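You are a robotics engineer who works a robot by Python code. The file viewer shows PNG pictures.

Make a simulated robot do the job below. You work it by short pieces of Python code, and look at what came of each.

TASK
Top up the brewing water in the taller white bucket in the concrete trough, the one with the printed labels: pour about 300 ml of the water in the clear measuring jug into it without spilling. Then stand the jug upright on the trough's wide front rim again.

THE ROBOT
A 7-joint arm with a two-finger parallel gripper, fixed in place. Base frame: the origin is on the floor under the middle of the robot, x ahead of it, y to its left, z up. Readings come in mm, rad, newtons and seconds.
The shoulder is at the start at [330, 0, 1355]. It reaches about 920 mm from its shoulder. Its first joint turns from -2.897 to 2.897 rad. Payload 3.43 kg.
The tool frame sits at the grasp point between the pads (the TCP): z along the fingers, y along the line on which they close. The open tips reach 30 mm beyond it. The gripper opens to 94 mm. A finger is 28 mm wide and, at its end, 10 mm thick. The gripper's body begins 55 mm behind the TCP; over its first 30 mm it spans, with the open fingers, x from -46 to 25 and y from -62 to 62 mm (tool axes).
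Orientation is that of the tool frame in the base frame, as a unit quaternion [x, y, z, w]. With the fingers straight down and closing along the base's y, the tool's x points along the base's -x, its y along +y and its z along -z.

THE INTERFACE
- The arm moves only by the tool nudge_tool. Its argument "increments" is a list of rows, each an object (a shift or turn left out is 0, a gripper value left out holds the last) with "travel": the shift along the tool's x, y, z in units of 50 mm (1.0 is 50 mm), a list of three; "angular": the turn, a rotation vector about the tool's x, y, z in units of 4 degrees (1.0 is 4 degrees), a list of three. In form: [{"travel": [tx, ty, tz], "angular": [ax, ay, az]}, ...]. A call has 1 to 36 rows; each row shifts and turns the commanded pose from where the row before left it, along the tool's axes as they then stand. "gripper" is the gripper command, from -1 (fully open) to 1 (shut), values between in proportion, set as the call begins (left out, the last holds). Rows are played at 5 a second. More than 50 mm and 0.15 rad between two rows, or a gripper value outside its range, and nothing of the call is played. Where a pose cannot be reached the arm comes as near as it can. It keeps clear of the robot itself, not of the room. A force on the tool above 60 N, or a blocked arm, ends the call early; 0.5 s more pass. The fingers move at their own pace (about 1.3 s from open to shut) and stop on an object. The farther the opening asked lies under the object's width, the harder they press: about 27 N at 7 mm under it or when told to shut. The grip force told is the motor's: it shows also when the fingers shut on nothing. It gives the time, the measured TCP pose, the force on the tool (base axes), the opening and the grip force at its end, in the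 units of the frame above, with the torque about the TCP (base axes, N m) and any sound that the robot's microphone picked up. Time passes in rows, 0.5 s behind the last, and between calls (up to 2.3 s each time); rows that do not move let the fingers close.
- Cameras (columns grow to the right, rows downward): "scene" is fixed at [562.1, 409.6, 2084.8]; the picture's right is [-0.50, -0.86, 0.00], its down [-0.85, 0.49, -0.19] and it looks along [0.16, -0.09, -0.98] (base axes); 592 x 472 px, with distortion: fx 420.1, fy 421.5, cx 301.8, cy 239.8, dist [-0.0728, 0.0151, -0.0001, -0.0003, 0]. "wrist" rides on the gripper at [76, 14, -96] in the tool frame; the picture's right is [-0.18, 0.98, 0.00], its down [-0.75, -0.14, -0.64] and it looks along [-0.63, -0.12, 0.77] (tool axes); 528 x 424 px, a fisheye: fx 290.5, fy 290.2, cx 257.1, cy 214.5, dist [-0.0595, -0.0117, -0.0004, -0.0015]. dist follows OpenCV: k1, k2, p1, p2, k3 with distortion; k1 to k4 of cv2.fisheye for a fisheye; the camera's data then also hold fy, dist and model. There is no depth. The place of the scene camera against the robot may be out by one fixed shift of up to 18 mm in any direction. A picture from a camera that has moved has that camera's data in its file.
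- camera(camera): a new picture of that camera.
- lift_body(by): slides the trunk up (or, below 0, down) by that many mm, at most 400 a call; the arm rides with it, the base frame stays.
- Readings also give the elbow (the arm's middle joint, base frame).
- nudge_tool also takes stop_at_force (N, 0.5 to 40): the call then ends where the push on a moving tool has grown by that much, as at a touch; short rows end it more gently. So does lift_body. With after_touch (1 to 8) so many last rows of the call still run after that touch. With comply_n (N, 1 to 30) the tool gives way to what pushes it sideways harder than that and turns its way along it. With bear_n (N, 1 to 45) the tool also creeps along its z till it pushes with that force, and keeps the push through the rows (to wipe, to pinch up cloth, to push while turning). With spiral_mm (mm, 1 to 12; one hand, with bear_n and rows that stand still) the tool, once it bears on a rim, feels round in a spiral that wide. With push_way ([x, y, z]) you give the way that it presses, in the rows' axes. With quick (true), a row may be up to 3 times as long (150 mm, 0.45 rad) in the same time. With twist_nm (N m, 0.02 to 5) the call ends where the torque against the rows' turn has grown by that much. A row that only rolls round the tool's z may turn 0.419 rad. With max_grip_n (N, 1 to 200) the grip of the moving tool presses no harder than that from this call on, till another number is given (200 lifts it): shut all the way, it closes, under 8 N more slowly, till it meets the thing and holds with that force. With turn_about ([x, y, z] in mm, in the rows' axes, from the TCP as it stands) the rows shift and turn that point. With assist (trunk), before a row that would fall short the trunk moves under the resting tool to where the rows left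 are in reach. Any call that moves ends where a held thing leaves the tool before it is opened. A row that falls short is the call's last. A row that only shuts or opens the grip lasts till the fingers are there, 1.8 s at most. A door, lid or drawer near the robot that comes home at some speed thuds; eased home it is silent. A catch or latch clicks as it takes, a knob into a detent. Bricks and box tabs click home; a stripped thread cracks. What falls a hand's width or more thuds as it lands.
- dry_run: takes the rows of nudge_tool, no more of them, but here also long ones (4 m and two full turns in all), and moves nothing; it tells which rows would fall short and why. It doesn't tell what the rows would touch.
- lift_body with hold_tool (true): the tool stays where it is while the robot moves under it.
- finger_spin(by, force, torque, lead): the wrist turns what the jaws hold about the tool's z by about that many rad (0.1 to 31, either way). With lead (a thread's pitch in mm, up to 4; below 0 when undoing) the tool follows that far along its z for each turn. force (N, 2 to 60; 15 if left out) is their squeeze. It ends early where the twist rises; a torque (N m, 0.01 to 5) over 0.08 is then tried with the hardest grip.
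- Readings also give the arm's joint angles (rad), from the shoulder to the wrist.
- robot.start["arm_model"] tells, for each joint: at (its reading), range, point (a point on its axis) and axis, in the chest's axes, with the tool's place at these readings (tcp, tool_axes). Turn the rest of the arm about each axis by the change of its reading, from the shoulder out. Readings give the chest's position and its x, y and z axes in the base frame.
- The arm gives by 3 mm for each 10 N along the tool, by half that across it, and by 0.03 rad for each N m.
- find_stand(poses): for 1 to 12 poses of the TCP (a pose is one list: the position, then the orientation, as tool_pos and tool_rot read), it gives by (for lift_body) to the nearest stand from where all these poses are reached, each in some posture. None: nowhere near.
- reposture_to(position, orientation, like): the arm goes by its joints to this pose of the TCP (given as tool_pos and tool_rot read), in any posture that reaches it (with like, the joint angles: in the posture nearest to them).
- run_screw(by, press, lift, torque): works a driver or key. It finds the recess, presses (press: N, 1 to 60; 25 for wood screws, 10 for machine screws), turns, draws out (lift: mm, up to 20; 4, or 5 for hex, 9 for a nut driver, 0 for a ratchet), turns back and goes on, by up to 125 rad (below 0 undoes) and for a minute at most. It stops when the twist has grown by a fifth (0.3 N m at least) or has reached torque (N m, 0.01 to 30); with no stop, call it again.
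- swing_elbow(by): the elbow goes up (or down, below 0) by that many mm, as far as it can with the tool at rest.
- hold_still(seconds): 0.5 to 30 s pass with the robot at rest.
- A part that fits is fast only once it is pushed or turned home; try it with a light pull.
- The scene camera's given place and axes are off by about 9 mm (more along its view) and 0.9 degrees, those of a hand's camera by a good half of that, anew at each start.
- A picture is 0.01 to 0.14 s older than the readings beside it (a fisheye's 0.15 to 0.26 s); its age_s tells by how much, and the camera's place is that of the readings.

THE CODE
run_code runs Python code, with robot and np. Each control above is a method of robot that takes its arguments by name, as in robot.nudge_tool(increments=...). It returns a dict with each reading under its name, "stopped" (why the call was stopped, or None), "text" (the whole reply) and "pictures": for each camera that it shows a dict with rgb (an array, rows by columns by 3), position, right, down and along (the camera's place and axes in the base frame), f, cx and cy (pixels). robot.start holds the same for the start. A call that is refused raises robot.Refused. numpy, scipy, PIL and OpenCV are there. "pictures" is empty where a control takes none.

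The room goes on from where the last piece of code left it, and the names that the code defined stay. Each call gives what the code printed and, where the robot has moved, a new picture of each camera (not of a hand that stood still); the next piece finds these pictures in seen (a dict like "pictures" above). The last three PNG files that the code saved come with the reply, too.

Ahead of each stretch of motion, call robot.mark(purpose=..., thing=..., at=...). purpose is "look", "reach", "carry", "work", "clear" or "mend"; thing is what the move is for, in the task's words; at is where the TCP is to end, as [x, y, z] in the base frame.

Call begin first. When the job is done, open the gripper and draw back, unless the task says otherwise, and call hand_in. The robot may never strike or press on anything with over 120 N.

Request:
begin()

```text
The code runs in /workdir/runs/start0.
time: 0.0
tool_pos: [648.5, 91.2, 1269.0]
tool_rot: [0.0, 1.0, 0.0, 0.0]
ft_force: [0.7, 0.3, 0.0]
torque: [0.0, -0.01, 0.0]
finger_gap: 94.0
finger_force: 0.0
joint angles: [0.773, 1.684, -1.288, 2.124, -1.321, 1.747, -1.754]
elbow: [617.9, -228.6, 1408.5]
trunk travel left (down, up): [-550.0, 60.0]
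chest position: [330.2, 0.9, 1354.2]
chest axes: [[1.0, 0.0004, -0.0002], [-0.0004, 1.0, 0.0], [0.0002, 0.0, 1.0]]
at 0 s; pictures: scene, wrist
```

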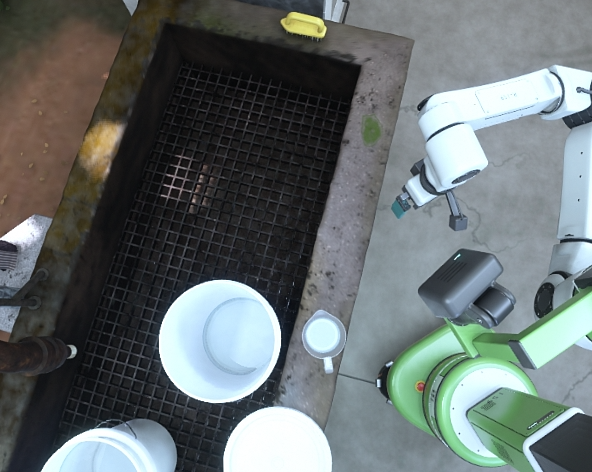

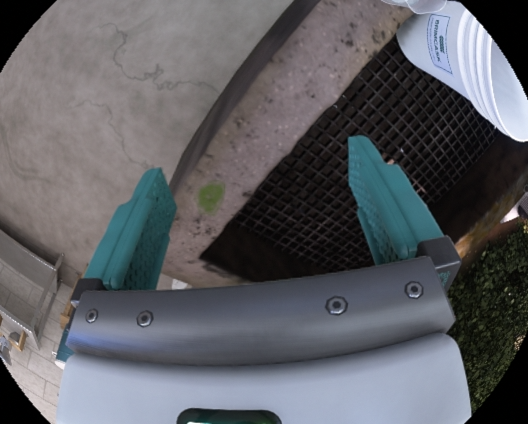

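```python
import numpy as np, cv2
from PIL import Image
s=robot.start
for k,v in s.items():
    if k!='pictures': print(k,v)
for c,p in s['pictures'].items():
    print(c,{k:v for k,v in p.items() if k!='rgb'})
def crop(p,box,sc,name):
    im=Image.fromarray(p['rgb']).crop(box); im=im.resize((im.width*sc,im.height*sc),Image.BICUBIC); im.save(name)
crop(s['pictures']['scene'],(0,0,592,472),2,'a.png')
crop(s['pictures']['scene'],(270,280,380,400),8,'b.png')
crop(s['pictures']['wrist'],(350,0,528,170),6,'c.png')
```

```text
stopped None
text time: 0.0
tool_pos: [648.5, 91.2, 1269.0]
tool_rot: [0.0, 1.0, 0.0, 0.0]
ft_force: [0.7, 0.3, 0.0]
torque: [0.0, -0.01, 0.0]
finger_gap: 94.0
finger_force: 0.0
joint angles: [0.773, 1.684, -1.288, 2.124, -1.321, 1.747, -1.754]
elbow: [617.9, -228.6, 1408.5]
trunk travel left (down, up): [-550.0, 60.0]
chest position: [330.2, 0.9, 1354.2]
chest axes: [[1.0, 0.0004, -0.0002], [-0.0004, 1.0, 0.0], [0.0002, 0.0, 1.0]]
time 0.0
tool_pos [648.5, 91.2, 1269.0]
tool_rot [0.0, 1.0, 0.0, 0.0]
ft_force [0.7, 0.3, 0.0]
torque [0.0, -0.01, 0.0]
finger_gap 94.0
finger_force 0.0
joint angles [0.773, 1.684, -1.288, 2.124, -1.321, 1.747, -1.754]
elbow [617.9, -228.6, 1408.5]
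trunk travel left (down, up) [-550.0, 60.0]
chest position [330.2, 0.9, 1354.2]
chest axes [[1.0, 0.0004, -0.0002], [-0.0004, 1.0, 0.0], [0.0002, 0.0, 1.0]]
arm_model {'at': [0.77405, 1.68494, -1.2877, 2.12389, -1.32191, 1.74742, -1.75388], 'range': [[-2.86234, 2.86234], [-1.15192, 2.16421], [-2.56563, 2.56563], [0.03491, 2.56563], [-2.86234, 2.86234], [-2.00713, 2.00713], [-3.00197, 3.00197]], 'point': [[-0.3, 0.0, 100.3], [-0.3, 0.0, 0.3], [78.8, -77.3, 13.0], [287.6, -231.0, 53.0], [341.9, -137.3, 80.7], [318.3, 91.0, 120.1], [318.3, 91.0, 50.1]], 'axis': [[0.0002, 0.0, -1.0], [-0.699, -0.7151, -0.0001], [0.7104, -0.6944, 0.1141], [-0.2737, -0.1233, 0.9539], [0.1785, 0.968, 0.1763], [-0.9834, 0.1814, -0.0004], [0.0005, 0.0005, -1.0]], 'slides': [False, False, False, False, False, False, False], 'tcp': [318.4, 91.1, -84.9], 'tool_axes': [[-1.0, -0.0008, -0.0005], [-0.0008, 1.0, 0.0005], [0.0005, 0.0005, -1.0]]}
scene {'position': array([ 562.1,  409.6, 2084.8]), 'right': array([-0.5023, -0.8647,  0.    ]), 'down': array([-0.8497,  0.4936, -0.1856]), 'along': array([ 0.1605, -0.0932, -0.9826]), 'f': 420.1, 'cx': 301.8, 'cy': 239.8, 'fy': 421.5, 'dist': array([-0.0728,  0.0151, -0.0001, -0.0003,  0.    ]), 'model': 'radial', 'age_s': 0.061}
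wrist {'position': array([ 571.9,  104.9, 1366.9]), 'right': array([1.835e-01, 9.830e-01, 2.000e-04]), 'down': array([ 0.7542, -0.1409,  0.6413]), 'along': array([ 0.6305, -0.1175, -0.7673]), 'f': 290.5, 'cx': 257.1, 'cy': 214.5, 'fy': 290.2, 'dist': array([-0.0595, -0.0117, -0.0004, -0.0015]), 'model': 'fisheye', 'age_s': 0.226}
at 0 s; pictures: a.png, b.png, c.png
```

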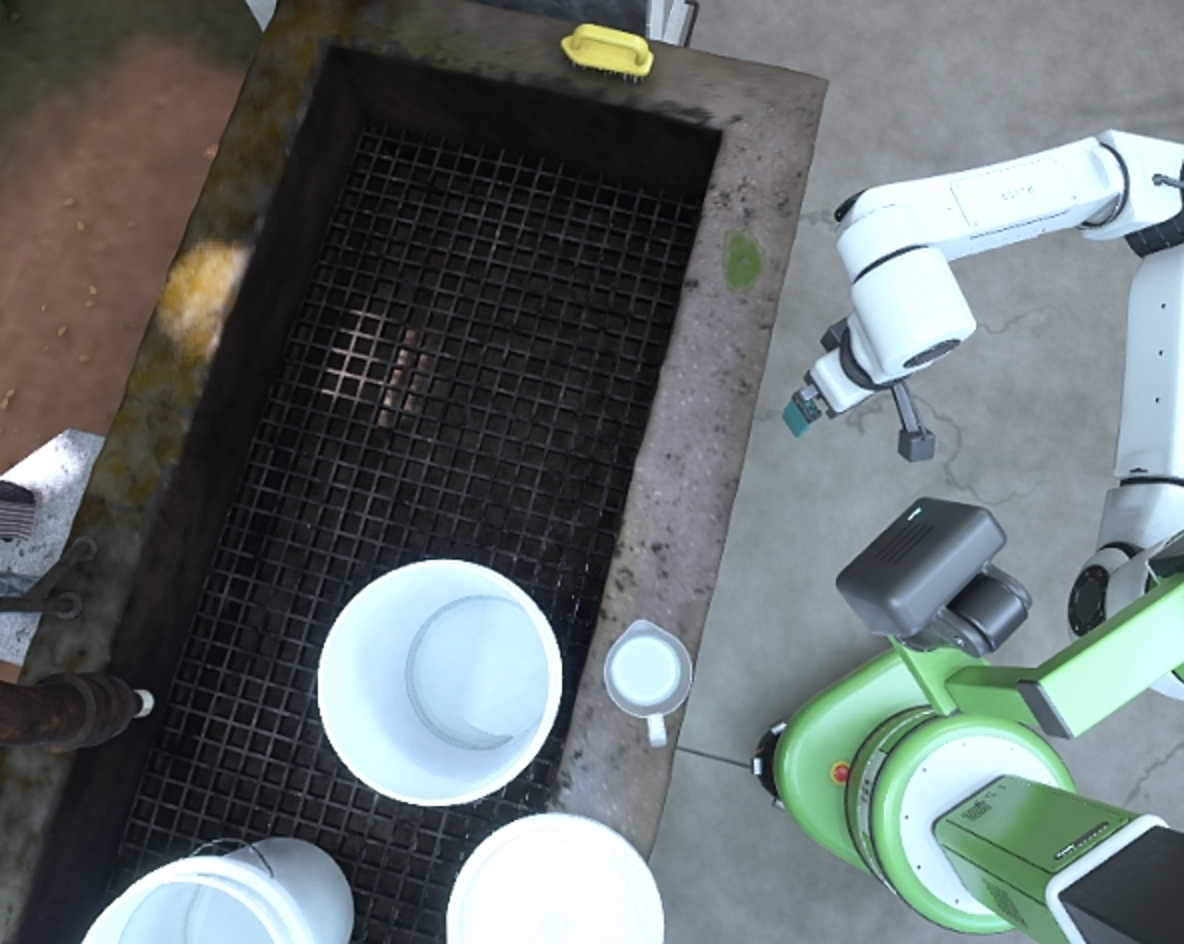

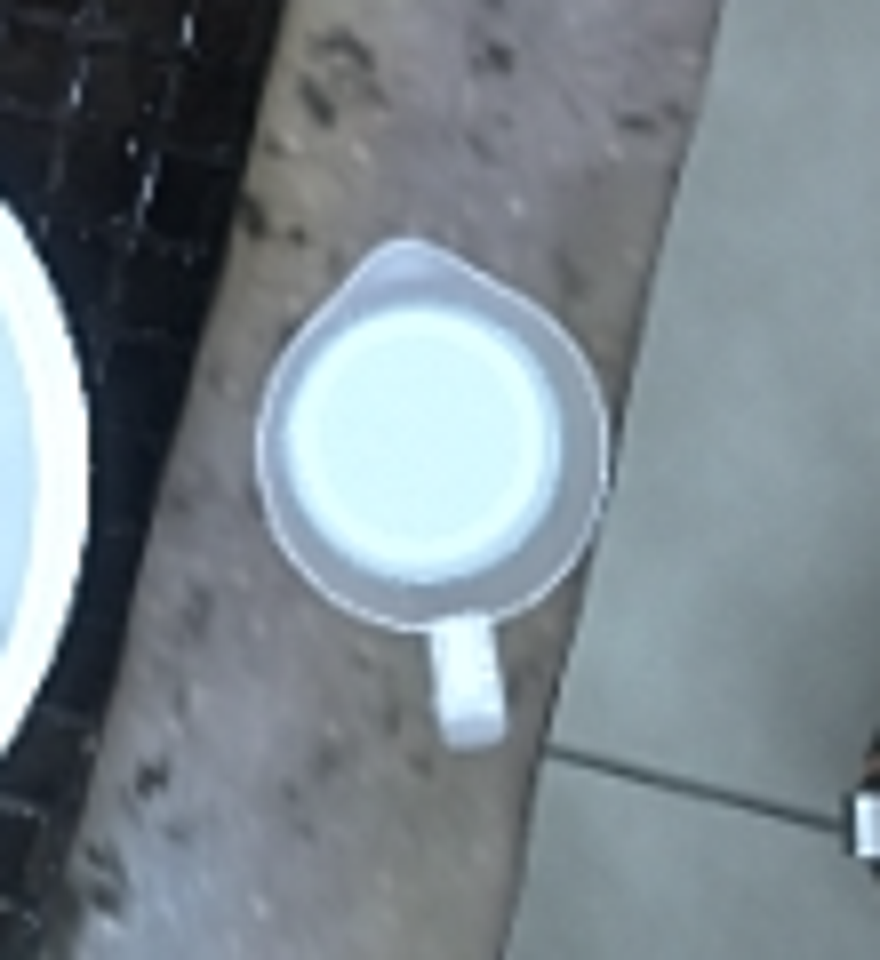

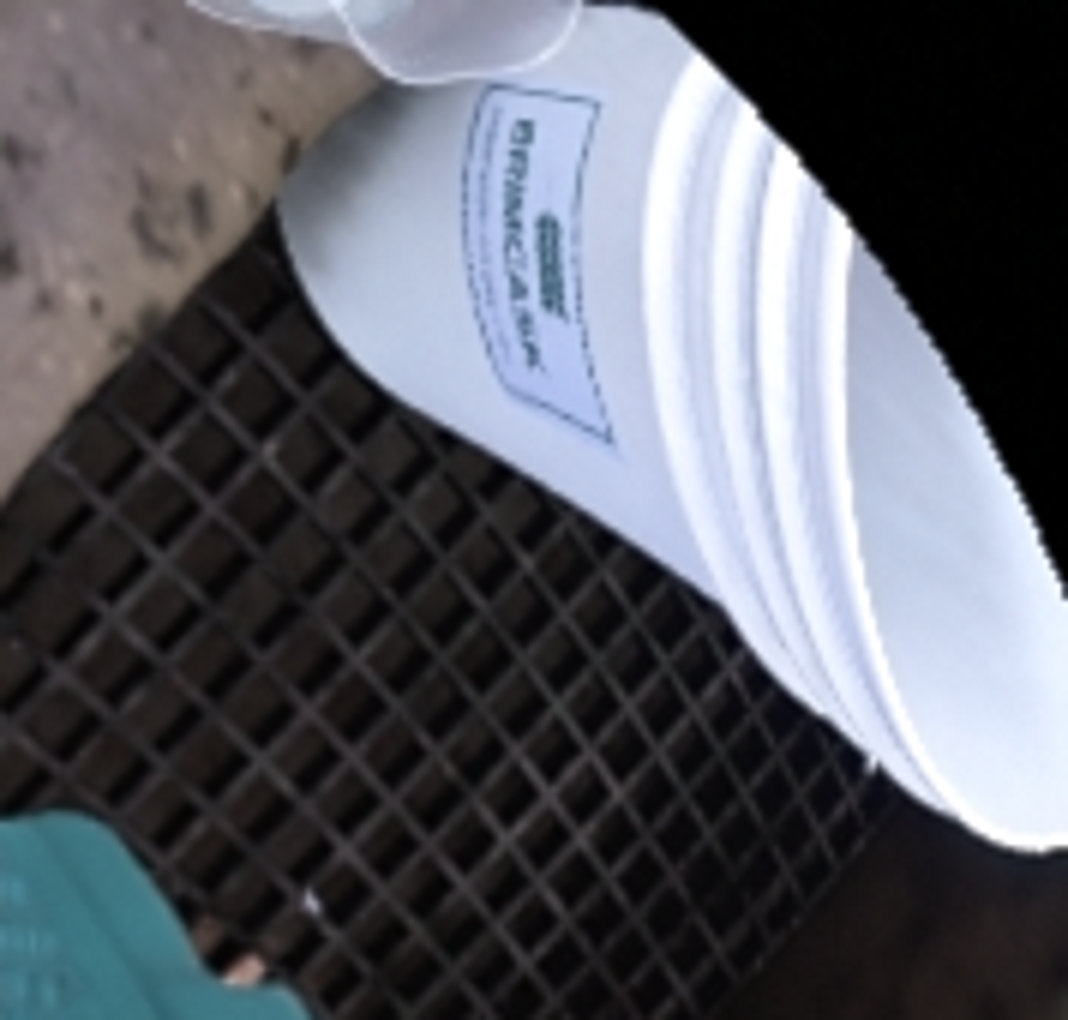

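```python
from scipy.spatial.transform import Rotation as Rot
from scipy.optimize import least_squares
from PIL import ImageDraw
np.set_printoptions(precision=3,suppress=True,linewidth=160)
def Kof(p): return np.array([[p['f'],0,p['cx']],[0,p.get('fy',p['f']),p['cy']],[0,0,1.]])
def Rof(p):
    M=np.array([p['right'],p['down'],p['along']],float).T
    u,_,vt=np.linalg.svd(M); return u@vt
def ray(p,uv):
    uv=np.array(uv,float).reshape(-1,1,2)
    if p['model']=='fisheye': n=cv2.fisheye.undistortPoints(uv,Kof(p),np.array(p['dist'],float))
    else: n=cv2.undistortPoints(uv,Kof(p),np.array(p['dist'],float))
    n=n.reshape(-1,2); d=np.c_[n,np.ones(len(n))]@Rof(p).T
    d/=np.linalg.norm(d,axis=1,keepdims=True)
    return d if len(d)>1 else d[0]
def proj(p,X):
    X=np.array(X,float).reshape(-1,3); c=(X-p['position'])@Rof(p)
    if p['model']=='fisheye':
        r=np.hypot(c[:,0],c[:,1]); th=np.arctan2(r,c[:,2]); k=p['dist']
        td=th*(1+k[0]*th**2+k[1]*th**4+k[2]*th**6+k[3]*th**8)
        uv=np.c_[p['f']*td*c[:,0]/np.maximum(r,1e-9)+p['cx'],p['fy']*td*c[:,1]/np.maximum(r,1e-9)+p['cy']]
    else:
        uv=cv2.projectPoints(c.reshape(-1,1,3),np.zeros(3),np.zeros(3),Kof(p),np.array(p['dist'],float))[0].reshape(-1,2)
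    return uv if len(uv)>1 else uv[0]
def onz(p,uv,z):
    d=ray(p,uv); t=(z-p['position'][2])/d[...,2]
    return p['position']+d*np.asarray(t)[...,None]
def tri(obs):
    A=np.zeros((3,3));b=np.zeros(3)
    for p,uv in obs:
        d=ray(p,uv);M=np.eye(3)-np.outer(d,d);A+=M;b+=M@p['position']
    X=np.linalg.solve(A,b)
    return X,[np.round(proj(p,X)-uv,1) for p,uv in obs]
S0=s['pictures']['scene'];W0=s['pictures']['wrist']
print('green',tri([(S0,(371.5,130)),(W0,(211,197))]))
print('inner corner',tri([(S0,(361.5,65.5)),(W0,(199,258))]))
print('spout',tri([(S0,(270+405/8-.5,280+238/8-.5)),(W0,(350+420/6-.5,83/6-.5))]))
crop(W0,(0,0,528,424),2,'a.png')
crop(S0,(0,260,350,472),4,'b.png')
```

```text
green (array([978.355, -96.009, 780.546]), [array([-1.5,  1.4]), array([-2.3,  1.3])])
inner corner (array([1208.461, -204.699,  767.549]), [array([-0.9,  0.6]), array([-1.1,  0.4])])
spout (array([561.493, 354.72 , 960.911]), [array([-0.3, -0.4]), array([-0.1, -0.7])])
at 0 s; pictures: a.png, b.png
```

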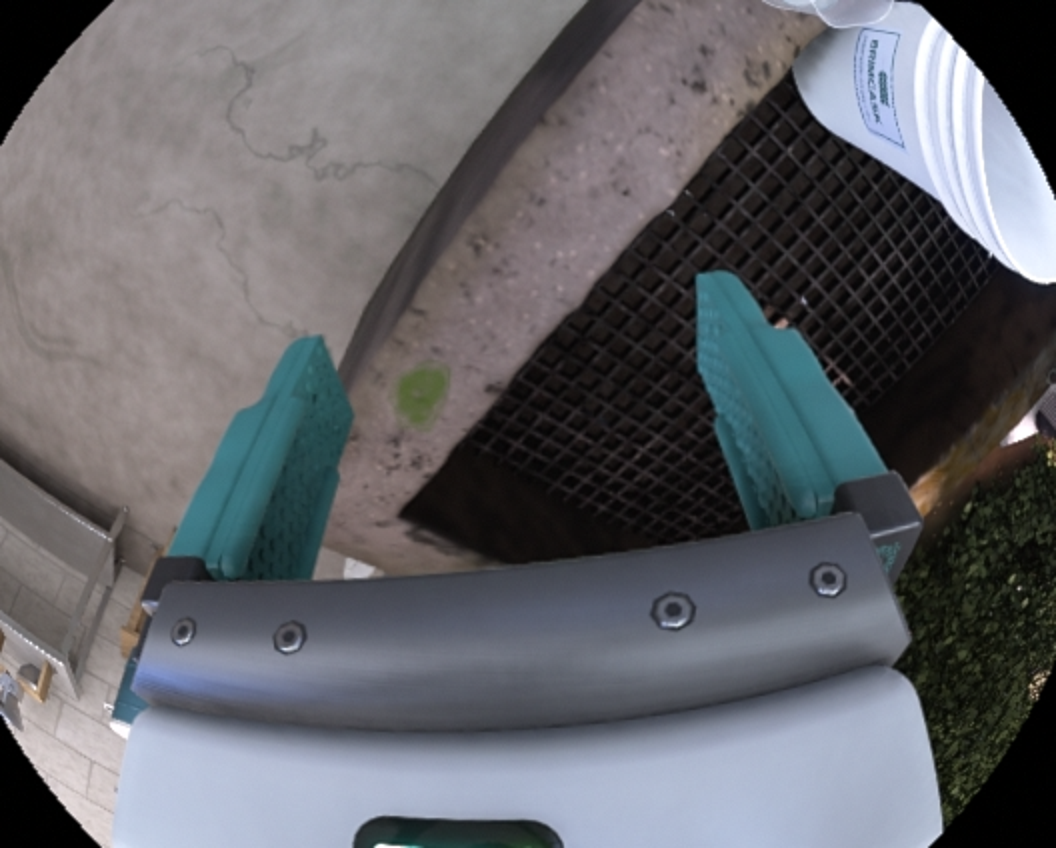

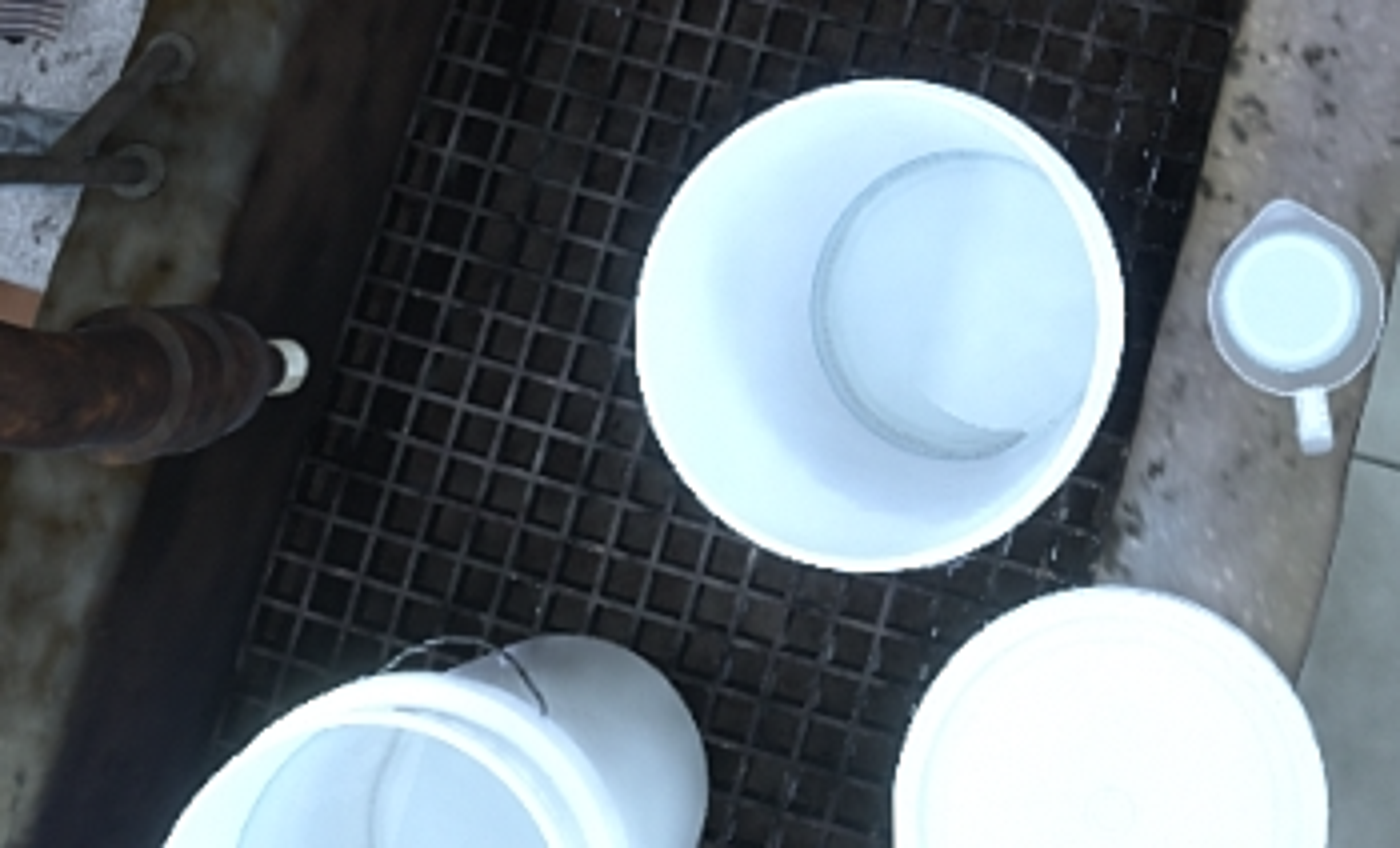

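```python
def c2(pts,o,sc): return np.array(pts,float)/sc+np.array(o)-.5
bs=c2([(637,320),(660,240),(720,150),(800,97),(890,79),(990,104),(1070,165),(1125,310),(1100,420),(1020,515),(870,572),(760,545),(680,470)],(0,260),4)
bw=c2([(848,240),(838,350),(845,480),(870,620),(910,740),(960,820),(1030,850)],(350,0),6)
def fitc(obs,x0):
    def res(x):
        return np.concatenate([np.linalg.norm(onz(p,uv,x[2])[:,:2]-x[:2],axis=1)-x[3] for p,uv in obs])
    r=least_squares(res,x0);return r.x,r.fun
print(fitc([(S0,bs),(W0,bw)],[600,600,1000,150]))
for z in (950,1000,1050):
    P=onz(S0,bs,z); r=least_squares(lambda x:np.linalg.norm(P[:,:2]-x[:2],axis=1)-x[2],[500,500,150]);print(z,r.x,r.fun.std())
js=c2([(257,450),(270,380),(290,548),(350,610),(410,632),(540,595),(590,530),(607,450),(590,365),(550,315)],(270,280),8)
for z in (930,945,960):
    P=onz(S0,js,z); r=least_squares(lambda x:np.linalg.norm(P[:,:2]-x[:2],axis=1)-x[2],[500,400,50]);print(z,r.x,r.fun.std())
    print(onz(S0,c2([(405,238),(430,622),(492,615),(443,745),(507,738)],(270,280),8),z))
print('rim edges')
print(onz(S0,[(413,40),(385,160),(362,280),(339,372),(325,430)],785))
print(onz(S0,[(361,66),(333,180),(305,285),(277,400)],785))
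print('lid',onz(S0,[(224,460),(278,407),(331,460)],800))
print('2nd',onz(S0,[(42,470),(100,428),(158,470)],950))
print('tap',onz(S0,[(72,351),(50,355)],1100))
```

```text
(array([ 620.797,  612.108, 1021.545,  149.731]), array([ 2.505, -1.299, -1.404, -0.562,  0.48 ,  0.138,  2.047,  2.887, -0.139, -3.914, -0.24 ,  1.587,  1.324, -2.825,  0.163,  0.816,  0.429,  0.67 ,  1.1  ,
       -3.763]))
950 [624.87  625.604 160.076] 1.9096014885584716
1000 [622.104 616.087 153.023] 1.8254632488440765
1050 [619.338 606.569 145.97 ] 1.7413250091296482
930 [494.777 380.604  59.385] 0.6582052665912435
[[560.076 353.167 930.   ]
 [446.593 410.39  930.   ]
 [438.097 391.33  930.   ]
 [410.089 426.923 930.   ]
 [401.283 407.392 930.   ]]
945 [495.652 380.981  58.614] 0.6496556657955501
[[560.102 353.9   945.   ]
 [448.093 410.379 945.   ]
 [439.707 391.567 945.   ]
 [412.064 426.698 945.   ]
 [403.371 407.42  945.   ]]
960 [496.526 381.357  57.842] 0.6411060649998382
[[560.129 354.633 960.   ]
 [449.594 410.369 960.   ]
 [441.318 391.805 960.   ]
 [414.038 426.473 960.   ]
 [405.46  407.449 960.   ]]
rim edges
[[1196.906 -414.552  785.   ]
 [ 866.982  -83.53   785.   ]
 [ 571.356  188.419  785.   ]
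 [ 371.184  391.645  785.   ]
 [ 249.284  512.313  785.   ]]
[[1199.583 -198.077  785.   ]
 [ 893.606  100.072  785.   ]
 [ 646.977  348.882  785.   ]
 [ 394.376  592.097  785.   ]]
lid [[326.615 806.326 800.   ]
 [377.656 597.261 800.   ]
 [172.328 538.488 800.   ]]
2nd [[ 561.636 1190.675  950.   ]
 [ 581.259 1006.761  950.   ]
 [ 415.469  920.258  950.   ]]
tap [[ 764.555  910.961 1100.   ]
 [ 782.254  961.605 1100.   ]]
at 0 s; pictures: none, as the robot has not moved
```

```python
def toolR(head,phi):
    # head: azimuth of the jug's spout (deg); phi: lean of the fingers from straight down toward it
    h=np.array([np.cos(np.radians(head)),np.sin(np.radians(head)),0]);u=np.array([0,0,1.]);f=np.radians(phi)
    z=np.sin(f)*h-np.cos(f)*u; x=-np.cos(f)*h-np.sin(f)*u
    return np.array([x,np.cross(z,x),z]).T
def pose(r): return np.array(r['tool_pos'],float),Rot.from_quat(r['tool_rot']).as_matrix()
def rows_from(P0,R0,poses):
    rows=[];P,R=P0,R0
    for P1,R1 in poses:
        rows.append({'travel':(R.T@(np.array(P1)-P)/50).tolist(),'angular':(np.degrees(Rot.from_matrix(R.T@R1).as_rotvec())/4).tolist()})
        P,R=np.array(P1,float),R1
    return rows
am=s['arm_model']
def fk(q,chest=np.array([330.2,0.9,1354.2])):
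    R=np.eye(3);t=np.zeros(3);pts=[]
    for i in range(7):
        a=np.array(am['axis'][i]);p=np.array(am['point'][i]);pts.append(R@p+t+chest)
        Ri=Rot.from_rotvec(a/np.linalg.norm(a)*(q[i]-am['at'][i])).as_matrix()
        t=R@(p-Ri@p)+t;R=R@Ri
    return R@np.array(am['tcp'])+t+chest,R@np.array(am['tool_axes']).T,np.array(pts)
P0,R0=pose(s)
def hv(head): return np.array([np.cos(np.radians(head)),np.sin(np.radians(head)),0])
UP=np.array([0,0,1.])
def pourpose(lip,head,tilt,phi,off=(-160,-45)):
    t=np.radians(tilt);h=hv(head)
    f=np.cos(t)*h-np.sin(t)*UP;u=np.sin(t)*h+np.cos(t)*UP
    return np.array(lip)+off[0]*f+off[1]*u,toolR(head,phi-tilt)
for phi in (30,45,60):
  for head in (-23,20):
    G=np.array([412,416,905.]);Rg=toolR(-23,phi)
    ps=[(np.array([440,290,1090.]),toolR(0,5)),(G-90*Rg[:,2],Rg),(G,Rg),(G+[0,0,260],Rg)]
    for t,z in((30,1170),(55,1110),(70,1070),(85,1050)): ps.append(pourpose([621,600,z],head,t,phi))
    r=robot.dry_run(increments=rows_from(P0,R0,ps));print(phi,head,r['text'])
```

```text
30 -23 would fall short: row 1, 2, 3, 4, 5, 6 (row 1: the arm would meet the robot's body; short by 141.0 mm and 0.035 rad; another posture of the arm reaches the last pose; with assist the robot looks for a place from which the rows are in reach)
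30 20 would fall short: row 1, 2, 3, 4, 5, 7, 8 (row 1: the arm would meet the robot's body; short by 141.0 mm and 0.035 rad; no clear posture reaches the last pose from here; it does with the tool turned by [0.332, -0.279, -0.297] rad about the base axes; with assist the robot looks for a place from which the rows are in reach)
45 -23 would fall short: row 1, 2, 3, 4, 5, 6 (row 1: the arm would meet the robot's body; short by 141.0 mm and 0.035 rad; another posture of the arm reaches the last pose; with assist the robot looks for a place from which the rows are in reach)
45 20 would fall short: row 1, 2, 3, 4, 5, 8 (row 1: the arm would meet the robot's body; short by 141.0 mm and 0.035 rad; no clear posture reaches the last pose from here; it does with the tool turned by [0.384, 0.14, -0.332] rad about the base axes; with assist the robot looks for a place from which the rows are in reach)
60 -23 would fall short: row 1, 2, 3, 4, 5, 6, 7 (row 1: the arm would meet the robot's body; short by 141.0 mm and 0.035 rad; another posture of the arm reaches the last pose; with assist the robot looks for a place from which the rows are in reach)
60 20 would fall short: row 1, 2, 3, 4, 5, 6, 8 (row 1: the arm would meet the robot's body; short by 141.0 mm and 0.035 rad; another posture of the arm reaches the last pose; with assist the robot looks for a place from which the rows are in reach)
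at 0 s; pictures: scene, wrist
```

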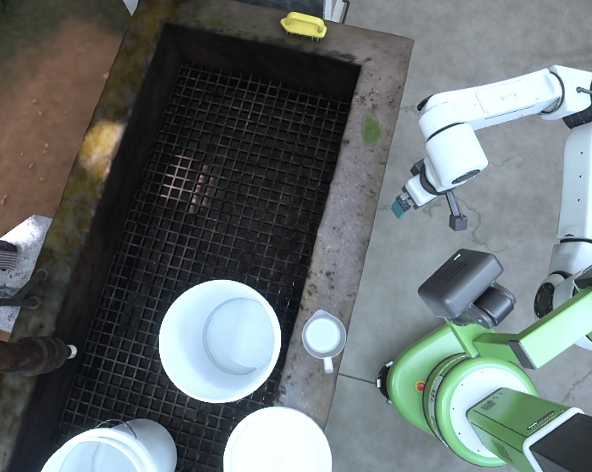

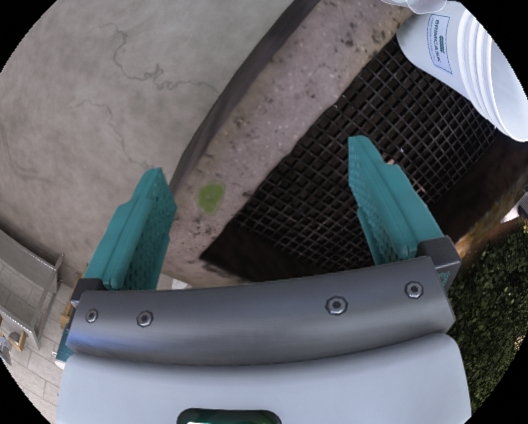

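```python
crop(S0,(370,40,592,472),3,'a.png')
def dr(ps,P=None,R=None):
    P=P0 if P is None else P;R=R0 if R is None else R
    return robot.dry_run(increments=rows_from(P,R,ps))['text']
for tgt in [(648,300,1269),(648,400,1269),(648,500,1269),(500,91,1269),(500,250,1269),(500,250,1100),(600,300,1100),(450,300,1050),(500,91,1000),(400,91,1000),(560,250,1000)]:
    print(tgt,dr([(np.array(tgt,float),R0)]))
for phi in (0,15,30,45,60,90):
    G=np.array([412,416,905.]);Rg=toolR(-23,phi)
    q=Rot.from_matrix(Rg).as_quat().tolist()
    print(phi,robot.find_stand(poses=[G.tolist()+q])['text'])
```

```text
(648, 300, 1269) every row is in reach
(648, 400, 1269) every row is in reach
(648, 500, 1269) every row is in reach
(500, 91, 1269) every row is in reach
(500, 250, 1269) would fall short: row 1 (row 1: the arm would meet the robot's body; short by 107.0 mm and 0.0 rad; no clear posture reaches the last pose from here; it does with the tool turned by [-0.262, 0.0, 0.0] rad about the base axes; with assist the robot looks for a place from which the rows are in reach)
(500, 250, 1100) every row is in reach
(600, 300, 1100) every row is in reach
(450, 300, 1050) every row is in reach
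(500, 91, 1000) every row is in reach
(400, 91, 1000) would fall short: row 1 (row 1: joint 4 at its end (1 is at the shoulder); short by 180.0 mm and 0.0 rad; no clear posture reaches the last pose from here; it does with the tool turned by [-0.262, 0.0, 0.0] rad about the base axes; with assist the robot looks for a place from which the rows are in reach)
(560, 250, 1000) every row is in reach
0 by: 0.0
15 by: 0.0
30 by: 0.0
45 by: 0.0
60 by: -100.0
90 by: -200.0
at 0 s; pictures: scene, wrist, a.png
```

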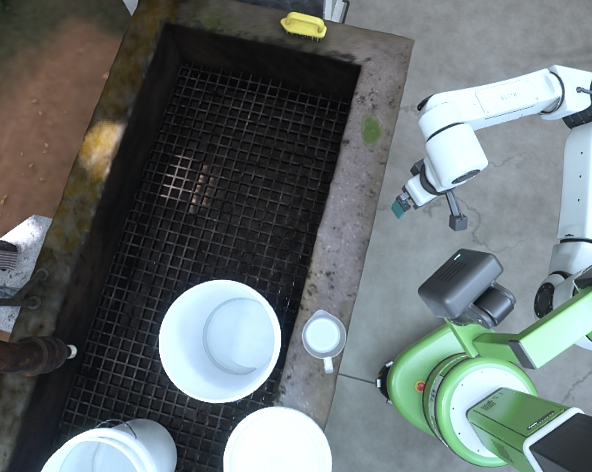

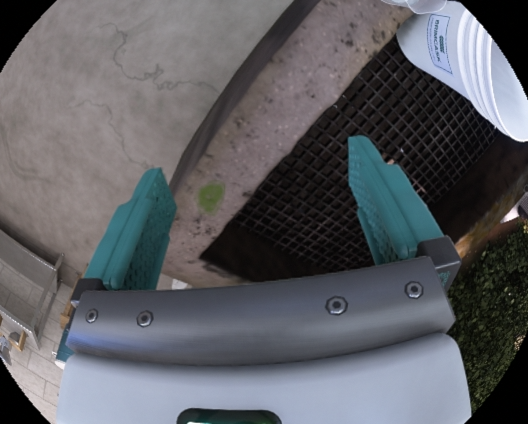

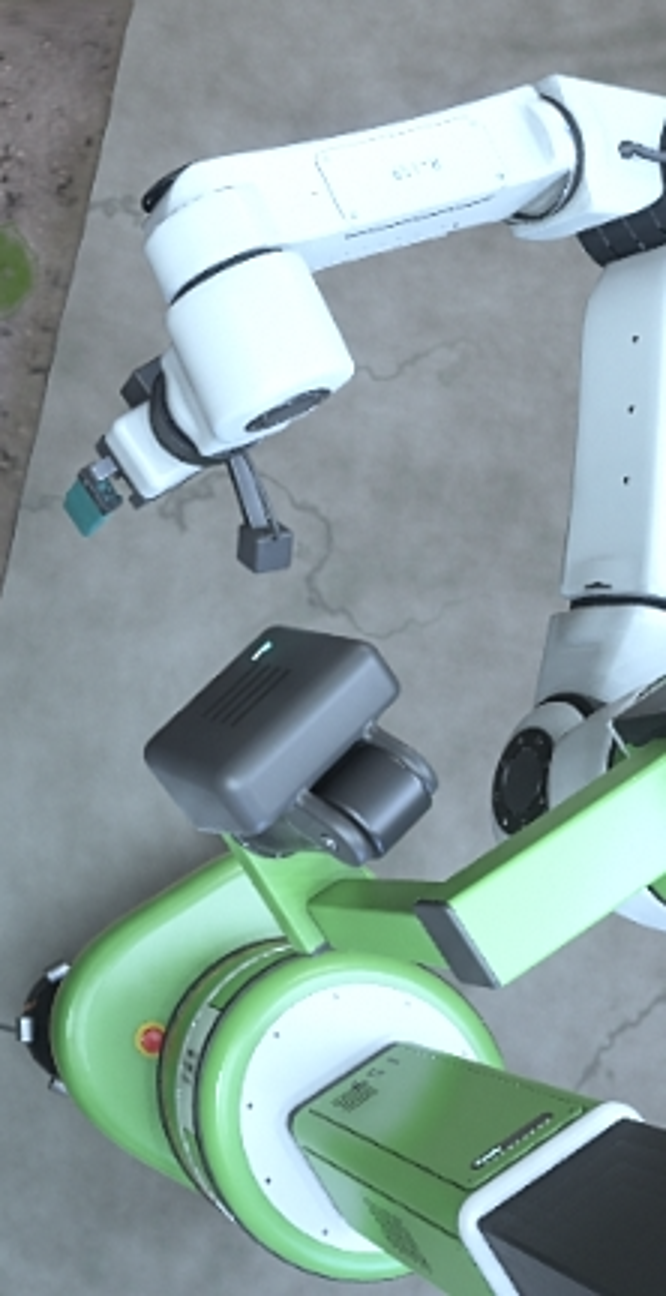

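```python
for phi in (20,35,45):
  for head in (-45,-23,0):
    G=np.array([412,416,905.]);Rg=toolR(-23,phi)
    ps=[(np.array([560,200,1120.]),toolR(0,0)),(np.array([450,300,1050.]),toolR(0,5)),(G-90*Rg[:,2],Rg),(G,Rg),(G+[0,0,120],Rg),(G+[30,40,260],Rg)]
    for t,z in((30,1170),(55,1110),(70,1070),(85,1050)): ps.append(pourpose([621,590,z],head,t,phi))
    print(phi,head,dr(ps))
```

```text
20 -45 would fall short: row 7 (row 7: the arm would meet the robot's body; short by 76.0 mm and 0.192 rad; another posture of the arm reaches the last pose; with assist the robot looks for a place from which the rows are in reach)
20 -23 would fall short: row 7 (row 7: the arm would meet the robot's body; short by 31.0 mm and 0.087 rad; another posture of the arm reaches the last pose; with assist the robot looks for a place from which the rows are in reach)
20 0 would fall short: row 10 (row 10: joint 6 at its end (1 is at the shoulder); short by 24.0 mm and 0.175 rad; no clear posture reaches the last pose from here; it does with the tool turned by [0.227, 0.0, -0.471] rad about the base axes; with assist the robot looks for a place from which the rows are in reach)
35 -45 would fall short: row 6, 7, 8 (row 6: the arm would meet the robot's body; short by 85.0 mm and 0.0 rad; another posture of the arm reaches the last pose; with assist the robot looks for a place from which the rows are in reach)
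35 -23 would fall short: row 6, 7, 8 (row 6: the arm would meet the robot's body; short by 85.0 mm and 0.0 rad; another posture of the arm reaches the last pose; with assist the robot looks for a place from which the rows are in reach)
35 0 would fall short: row 6, 7, 10 (row 6: the arm would meet the robot's body; short by 85.0 mm and 0.0 rad; another posture of the arm reaches the last pose; with assist the robot looks for a place from which the rows are in reach)
45 -45 would fall short: row 6, 7, 8 (row 6: the arm would meet the robot's body; short by 131.0 mm and 0.0 rad; another posture of the arm reaches the last pose; with assist the robot looks for a place from which the rows are in reach)
45 -23 would fall short: row 6, 7, 8 (row 6: the arm would meet the robot's body; short by 131.0 mm and 0.0 rad; another posture of the arm reaches the last pose; with assist the robot looks for a place from which the rows are in reach)
45 0 would fall short: row 6, 7, 8, 9, 10 (row 6: the arm would meet the robot's body; short by 131.0 mm and 0.0 rad; another posture of the arm reaches the last pose; with assist the robot looks for a place from which the rows are in reach)
at 0 s; pictures: scene, wrist
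```

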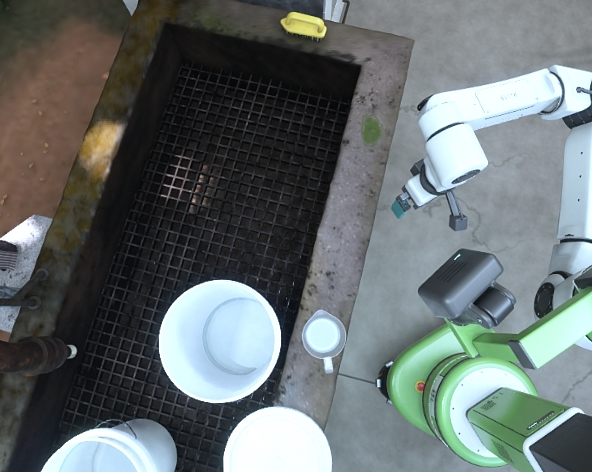

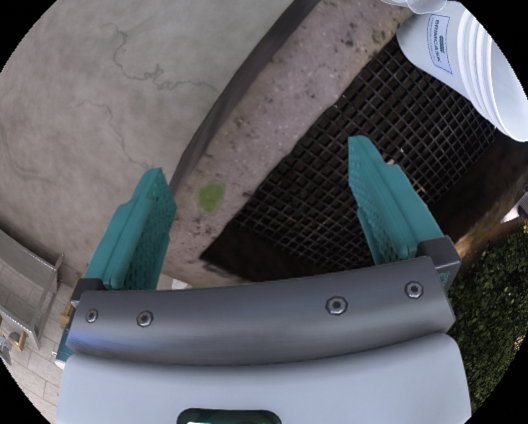

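```python
lo=np.array([r[0] for r in am['range']]);hi=np.array([r[1] for r in am['range']])
def ik(P,R,q0,chest=np.array([330.2,0.9,1354.2]),w=0.01,ez=None):
    def res(q):
        p,r,pts=fk(q,chest)
        e=[(p-P)/10,Rot.from_matrix(r@R.T).as_rotvec()*30,w*(q-q0)]
        if ez is not None:e.append([(pts[3][2]-ez)/100])
        return np.concatenate(e)
    r=least_squares(res,np.clip(q0,lo+1e-3,hi-1e-3),bounds=(lo,hi))
    p,rr,pts=fk(r.x,chest)
    return r.x,np.linalg.norm(p-P),pts
def interp(ps,step=40,ang=0.12):
    out=[]
    for (Pa,Ra),(Pb,Rb) in zip(ps[:-1],ps[1:]):
        rv=Rot.from_matrix(Ra.T@Rb).as_rotvec()
        n=int(max(1,np.ceil(np.linalg.norm(Pb-Pa)/step),np.ceil(np.linalg.norm(rv)/ang)))
        for i in range(1,n+1): out.append((Pa+(Pb-Pa)*i/n,Ra@Rot.from_rotvec(rv*i/n).as_matrix()))
    return out
phi=35;head=-23
G=np.array([412,416,905.]);Rg=toolR(-23,phi)
ps=[(P0,R0),(np.array([560,200,1120.]),toolR(0,0)),(np.array([450,300,1050.]),toolR(0,5)),(G-90*Rg[:,2],Rg),(G,Rg),(G+[0,0,120],Rg),(G+[30,40,260],Rg)]
for t,z in((30,1170),(55,1110),(70,1070),(85,1050)): ps.append(pourpose([621,590,z],head,t,phi))
q=np.array(s['joint angles'])
for a,b in zip(ps[:-1],ps[1:]):
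    for P,R in interp([a,b]): q,e,pts=ik(P,R,q)
    print(b[0].round(),q,round(e,1),'el',pts[3].round(),'wr',pts[5].round())
for z in (1350,1400,1450,1500):
    print(z,onz(S0,[(418,291),(460,249),(495,256),(503,270),(452,320),(515,303),(445,319),(473,357),(520,353)],z).round()[:,:2].tolist())
```

```text
[ 560.  200. 1120.] [ 0.39   1.501 -1.623  2.269 -1.658  1.576 -1.26 ] 0.0 el [ 686. -105. 1327.] wr [ 560.  200. 1325.]
[ 450.  300. 1050.] [-0.133  1.356 -1.734  2.197 -1.902  1.628 -0.795] 0.0 el [ 683.   85. 1270.] wr [ 432.  300. 1254.]
[364. 436. 979.] [-0.905  1.262 -1.756  1.482 -2.048  1.952 -0.31 ] 0.0 el [ 518.  300. 1235.] wr [ 256.  482. 1147.]
[412. 416. 905.] [-0.805  1.186 -1.874  1.443 -2.151  1.814 -0.363] 0.0 el [ 540.  270. 1205.] wr [ 304.  462. 1073.]
[ 412.  416. 1025.] [-0.756  1.347 -1.751  1.644 -1.998  1.995 -0.327] 0.0 el [ 567.  275. 1266.] wr [ 304.  462. 1193.]
[ 442.  456. 1165.] [-0.755  1.665 -1.69   1.578 -1.737  2.007 -0.462] 0.0 el [ 574.  281. 1385.] wr [ 334.  502. 1333.]
[ 473.  653. 1211.] [-1.008  1.645 -1.485  0.599 -1.68   1.718 -1.141] 0.0 el [ 496.  333. 1385.] wr [ 456.  660. 1415.]
[ 503.  640. 1215.] [-0.785  1.519 -1.282  0.736 -1.491  1.606 -1.214] 0.0 el [ 567.  289. 1346.] wr [ 567.  613. 1408.]
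[ 532.  628. 1205.] [-0.689  1.406 -1.177  0.736 -1.378  1.569 -1.335] 0.0 el [ 592.  262. 1308.] wr [ 640.  582. 1373.]
[ 567.  613. 1205.] [-0.641  1.322 -1.071  0.644 -1.246  1.601 -1.489] 0.0 el [ 602.  245. 1281.] wr [ 711.  552. 1337.]
1350 [[501.0, 210.0], [525.0, 103.0], [482.0, 55.0], [454.0, 57.0], [429.0, 185.0], [395.0, 71.0], [436.0, 195.0], [357.0, 188.0], [320.0, 113.0]]
1400 [[505.0, 223.0], [528.0, 124.0], [488.0, 79.0], [462.0, 81.0], [438.0, 200.0], [406.0, 94.0], [445.0, 209.0], [371.0, 203.0], [336.0, 133.0]]
1450 [[509.0, 237.0], [530.0, 145.0], [493.0, 103.0], [469.0, 105.0], [447.0, 216.0], [418.0, 117.0], [453.0, 224.0], [385.0, 218.0], [353.0, 153.0]]
1500 [[514.0, 250.0], [533.0, 166.0], [499.0, 127.0], [476.0, 129.0], [456.0, 231.0], [429.0, 140.0], [462.0, 239.0], [399.0, 233.0], [369.0, 173.0]]
at 0 s; pictures: none, as the robot has not moved
```

```python
from scipy.interpolate import CubicSpline, PchipInterpolator
from scipy.spatial.transform import RotationSpline
def smooth(ps,n,ramp=0.3,angw=300):
    # n rows along a flowing curve through the poses, easing in and out
    d=[0]
    for (Pa,Ra),(Pb,Rb) in zip(ps[:-1],ps[1:]):
        d.append(d[-1]+np.hypot(np.linalg.norm(Pb-Pa),angw*Rot.from_matrix(Ra.T@Rb).magnitude())+1e-6)
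    d=np.array(d)/d[-1]
    cs=PchipInterpolator(d,np.array([p for p,_ in ps]))
    rv=PchipInterpolator(d,np.array([Rot.from_matrix(ps[0][1].T@r).as_rotvec() for _,r in ps]))
    t=(np.arange(n)+.5)/n
    v=np.sin(np.pi/2*np.minimum(1,np.minimum(t,1-t)/ramp))**1.5
    u=np.cumsum(v)/v.sum()
    return [(cs(x),ps[0][1]@Rot.from_rotvec(rv(x)).as_matrix()) for x in u]
def chk(rows):
    return max(np.linalg.norm(r['travel'])*50 for r in rows),max(np.radians(np.linalg.norm(r['angular'])*4) for r in rows)
def show(r):
    print(r['text'])
L1=(np.array([465,245,1030.]),toolR(20,10))
path=smooth([(P0,R0),(np.array([565,175,1125.]),toolR(10,4)),L1],13)
rows=rows_from(P0,R0,path);print(chk(rows))
d=robot.dry_run(increments=rows)['text'];print(d)
if d.startswith('every'):
    robot.mark(purpose='reach',thing='the clear measuring jug',at=L1[0].tolist())
    r=robot.nudge_tool(increments=rows);show(r);last=r;cmd=L1
    W1=robot.camera(camera='wrist')['pictures']['wrist']
    crop(W1,(0,0,528,424),2,'a.png')
```

```text
(np.float64(36.190812201476625), np.float64(0.04663774519420327))
every row is in reach
time: 3.0
tool_pos: [465.8, 244.8, 1031.6]
tool_rot: [-0.173, 0.981, 0.015, 0.089]
ft_force: [0.2, 0.3, -0.2]
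torque: [0.01, 0.02, 0.04]
finger_gap: 94.0
finger_force: 0.1
joint angles: [0.002, 1.384, -1.868, 2.368, -2.072, 1.588, -1.079]
elbow: [695.5, 35.5, 1278.0]
joints allow a turn about the tool's z of: [4.363, -2.269]
trunk travel left (down, up): [-550.0, 60.0]
chest position: [329.7, -0.3, 1357.5]
chest axes: [[1.0, 0.0, -0.0002], [0.0, 1.0, 0.0], [0.0002, 0.0, 1.0]]
at 3 s; pictures: scene, wrist, a.png
```

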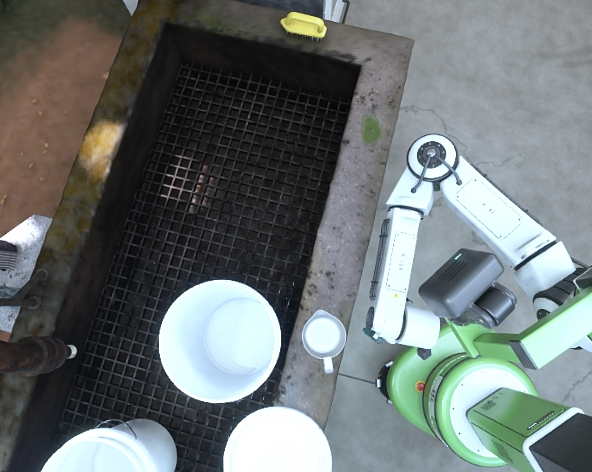

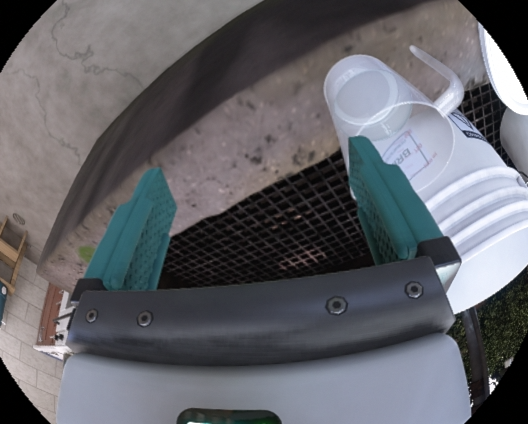

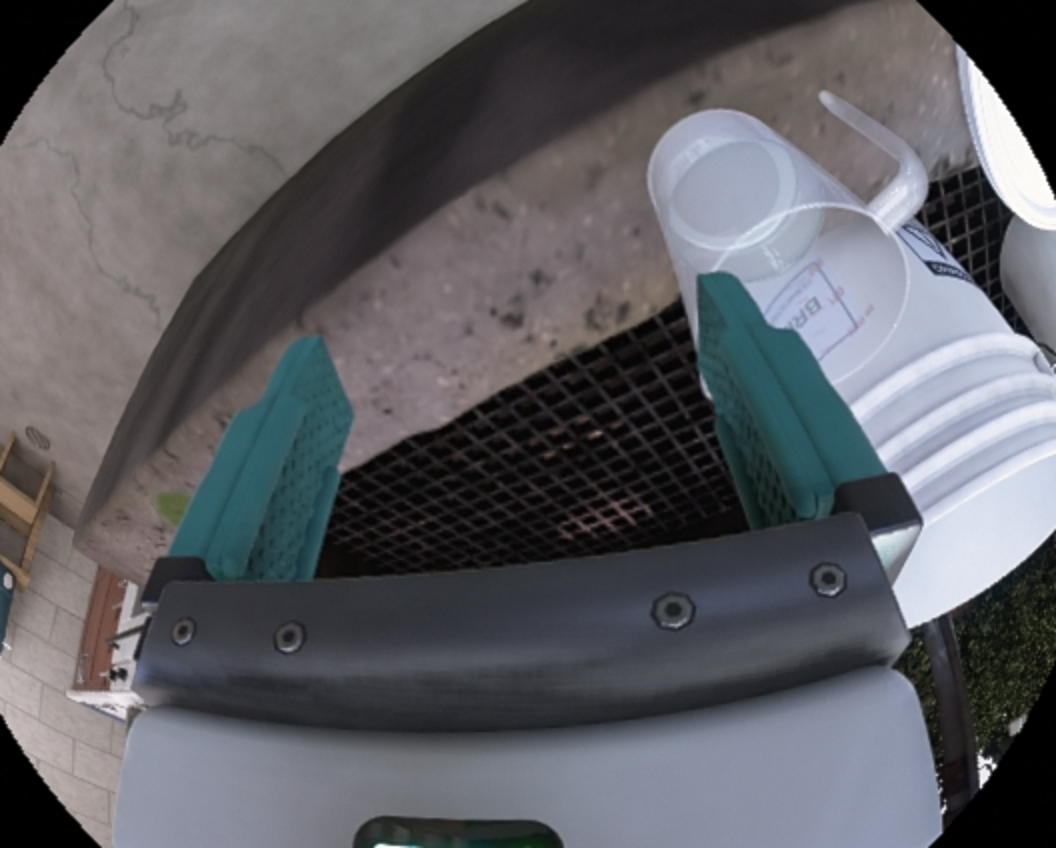

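```python
def avg(cam,n=8):
    ps=[robot.camera(camera=cam)['pictures'][cam] for _ in range(n)]
    p=dict(ps[-1]);p['rgb']=np.mean([x['rgb'].astype(float) for x in ps],axis=0).round().astype(np.uint8);return p
W1=avg('wrist');S1=avg('scene')
print({k:v for k,v in W1.items() if k!='rgb'})
def crop(p,box,sc,name,lo_=0,hi_=255,pts=None):
    a=np.clip((p['rgb'].astype(float)-lo_)/(hi_-lo_)*255,0,255).astype(np.uint8)
    im=Image.fromarray(a).crop(box); im=im.resize((im.width*sc,im.height*sc),Image.BICUBIC)
    if pts is not None:
        d=ImageDraw.Draw(im)
        for col,uv in pts:
            for u,v in (np.array(uv).reshape(-1,2)+.5-np.array(box[:2]))*sc: d.ellipse([u-1.5,v-1.5,u+1.5,v+1.5],fill=col)
    im.save(name)
crop(W1,(310,30,480,210),7,'a.png',60,230)
crop(S1,(290,300,360,385),12,'b.png')
```

```text
{'position': array([ 373.6,  228.6, 1111.6]), 'right': array([-0.166,  0.986,  0.033]), 'down': array([0.636, 0.081, 0.767]), 'along': array([ 0.754,  0.148, -0.64 ]), 'f': 290.5, 'cx': 257.1, 'cy': 214.5, 'fy': 290.2, 'dist': array([-0.059, -0.012, -0.   , -0.002]), 'model': 'fisheye', 'age_s': 0.232}
at 3 s; pictures: a.png, b.png
```

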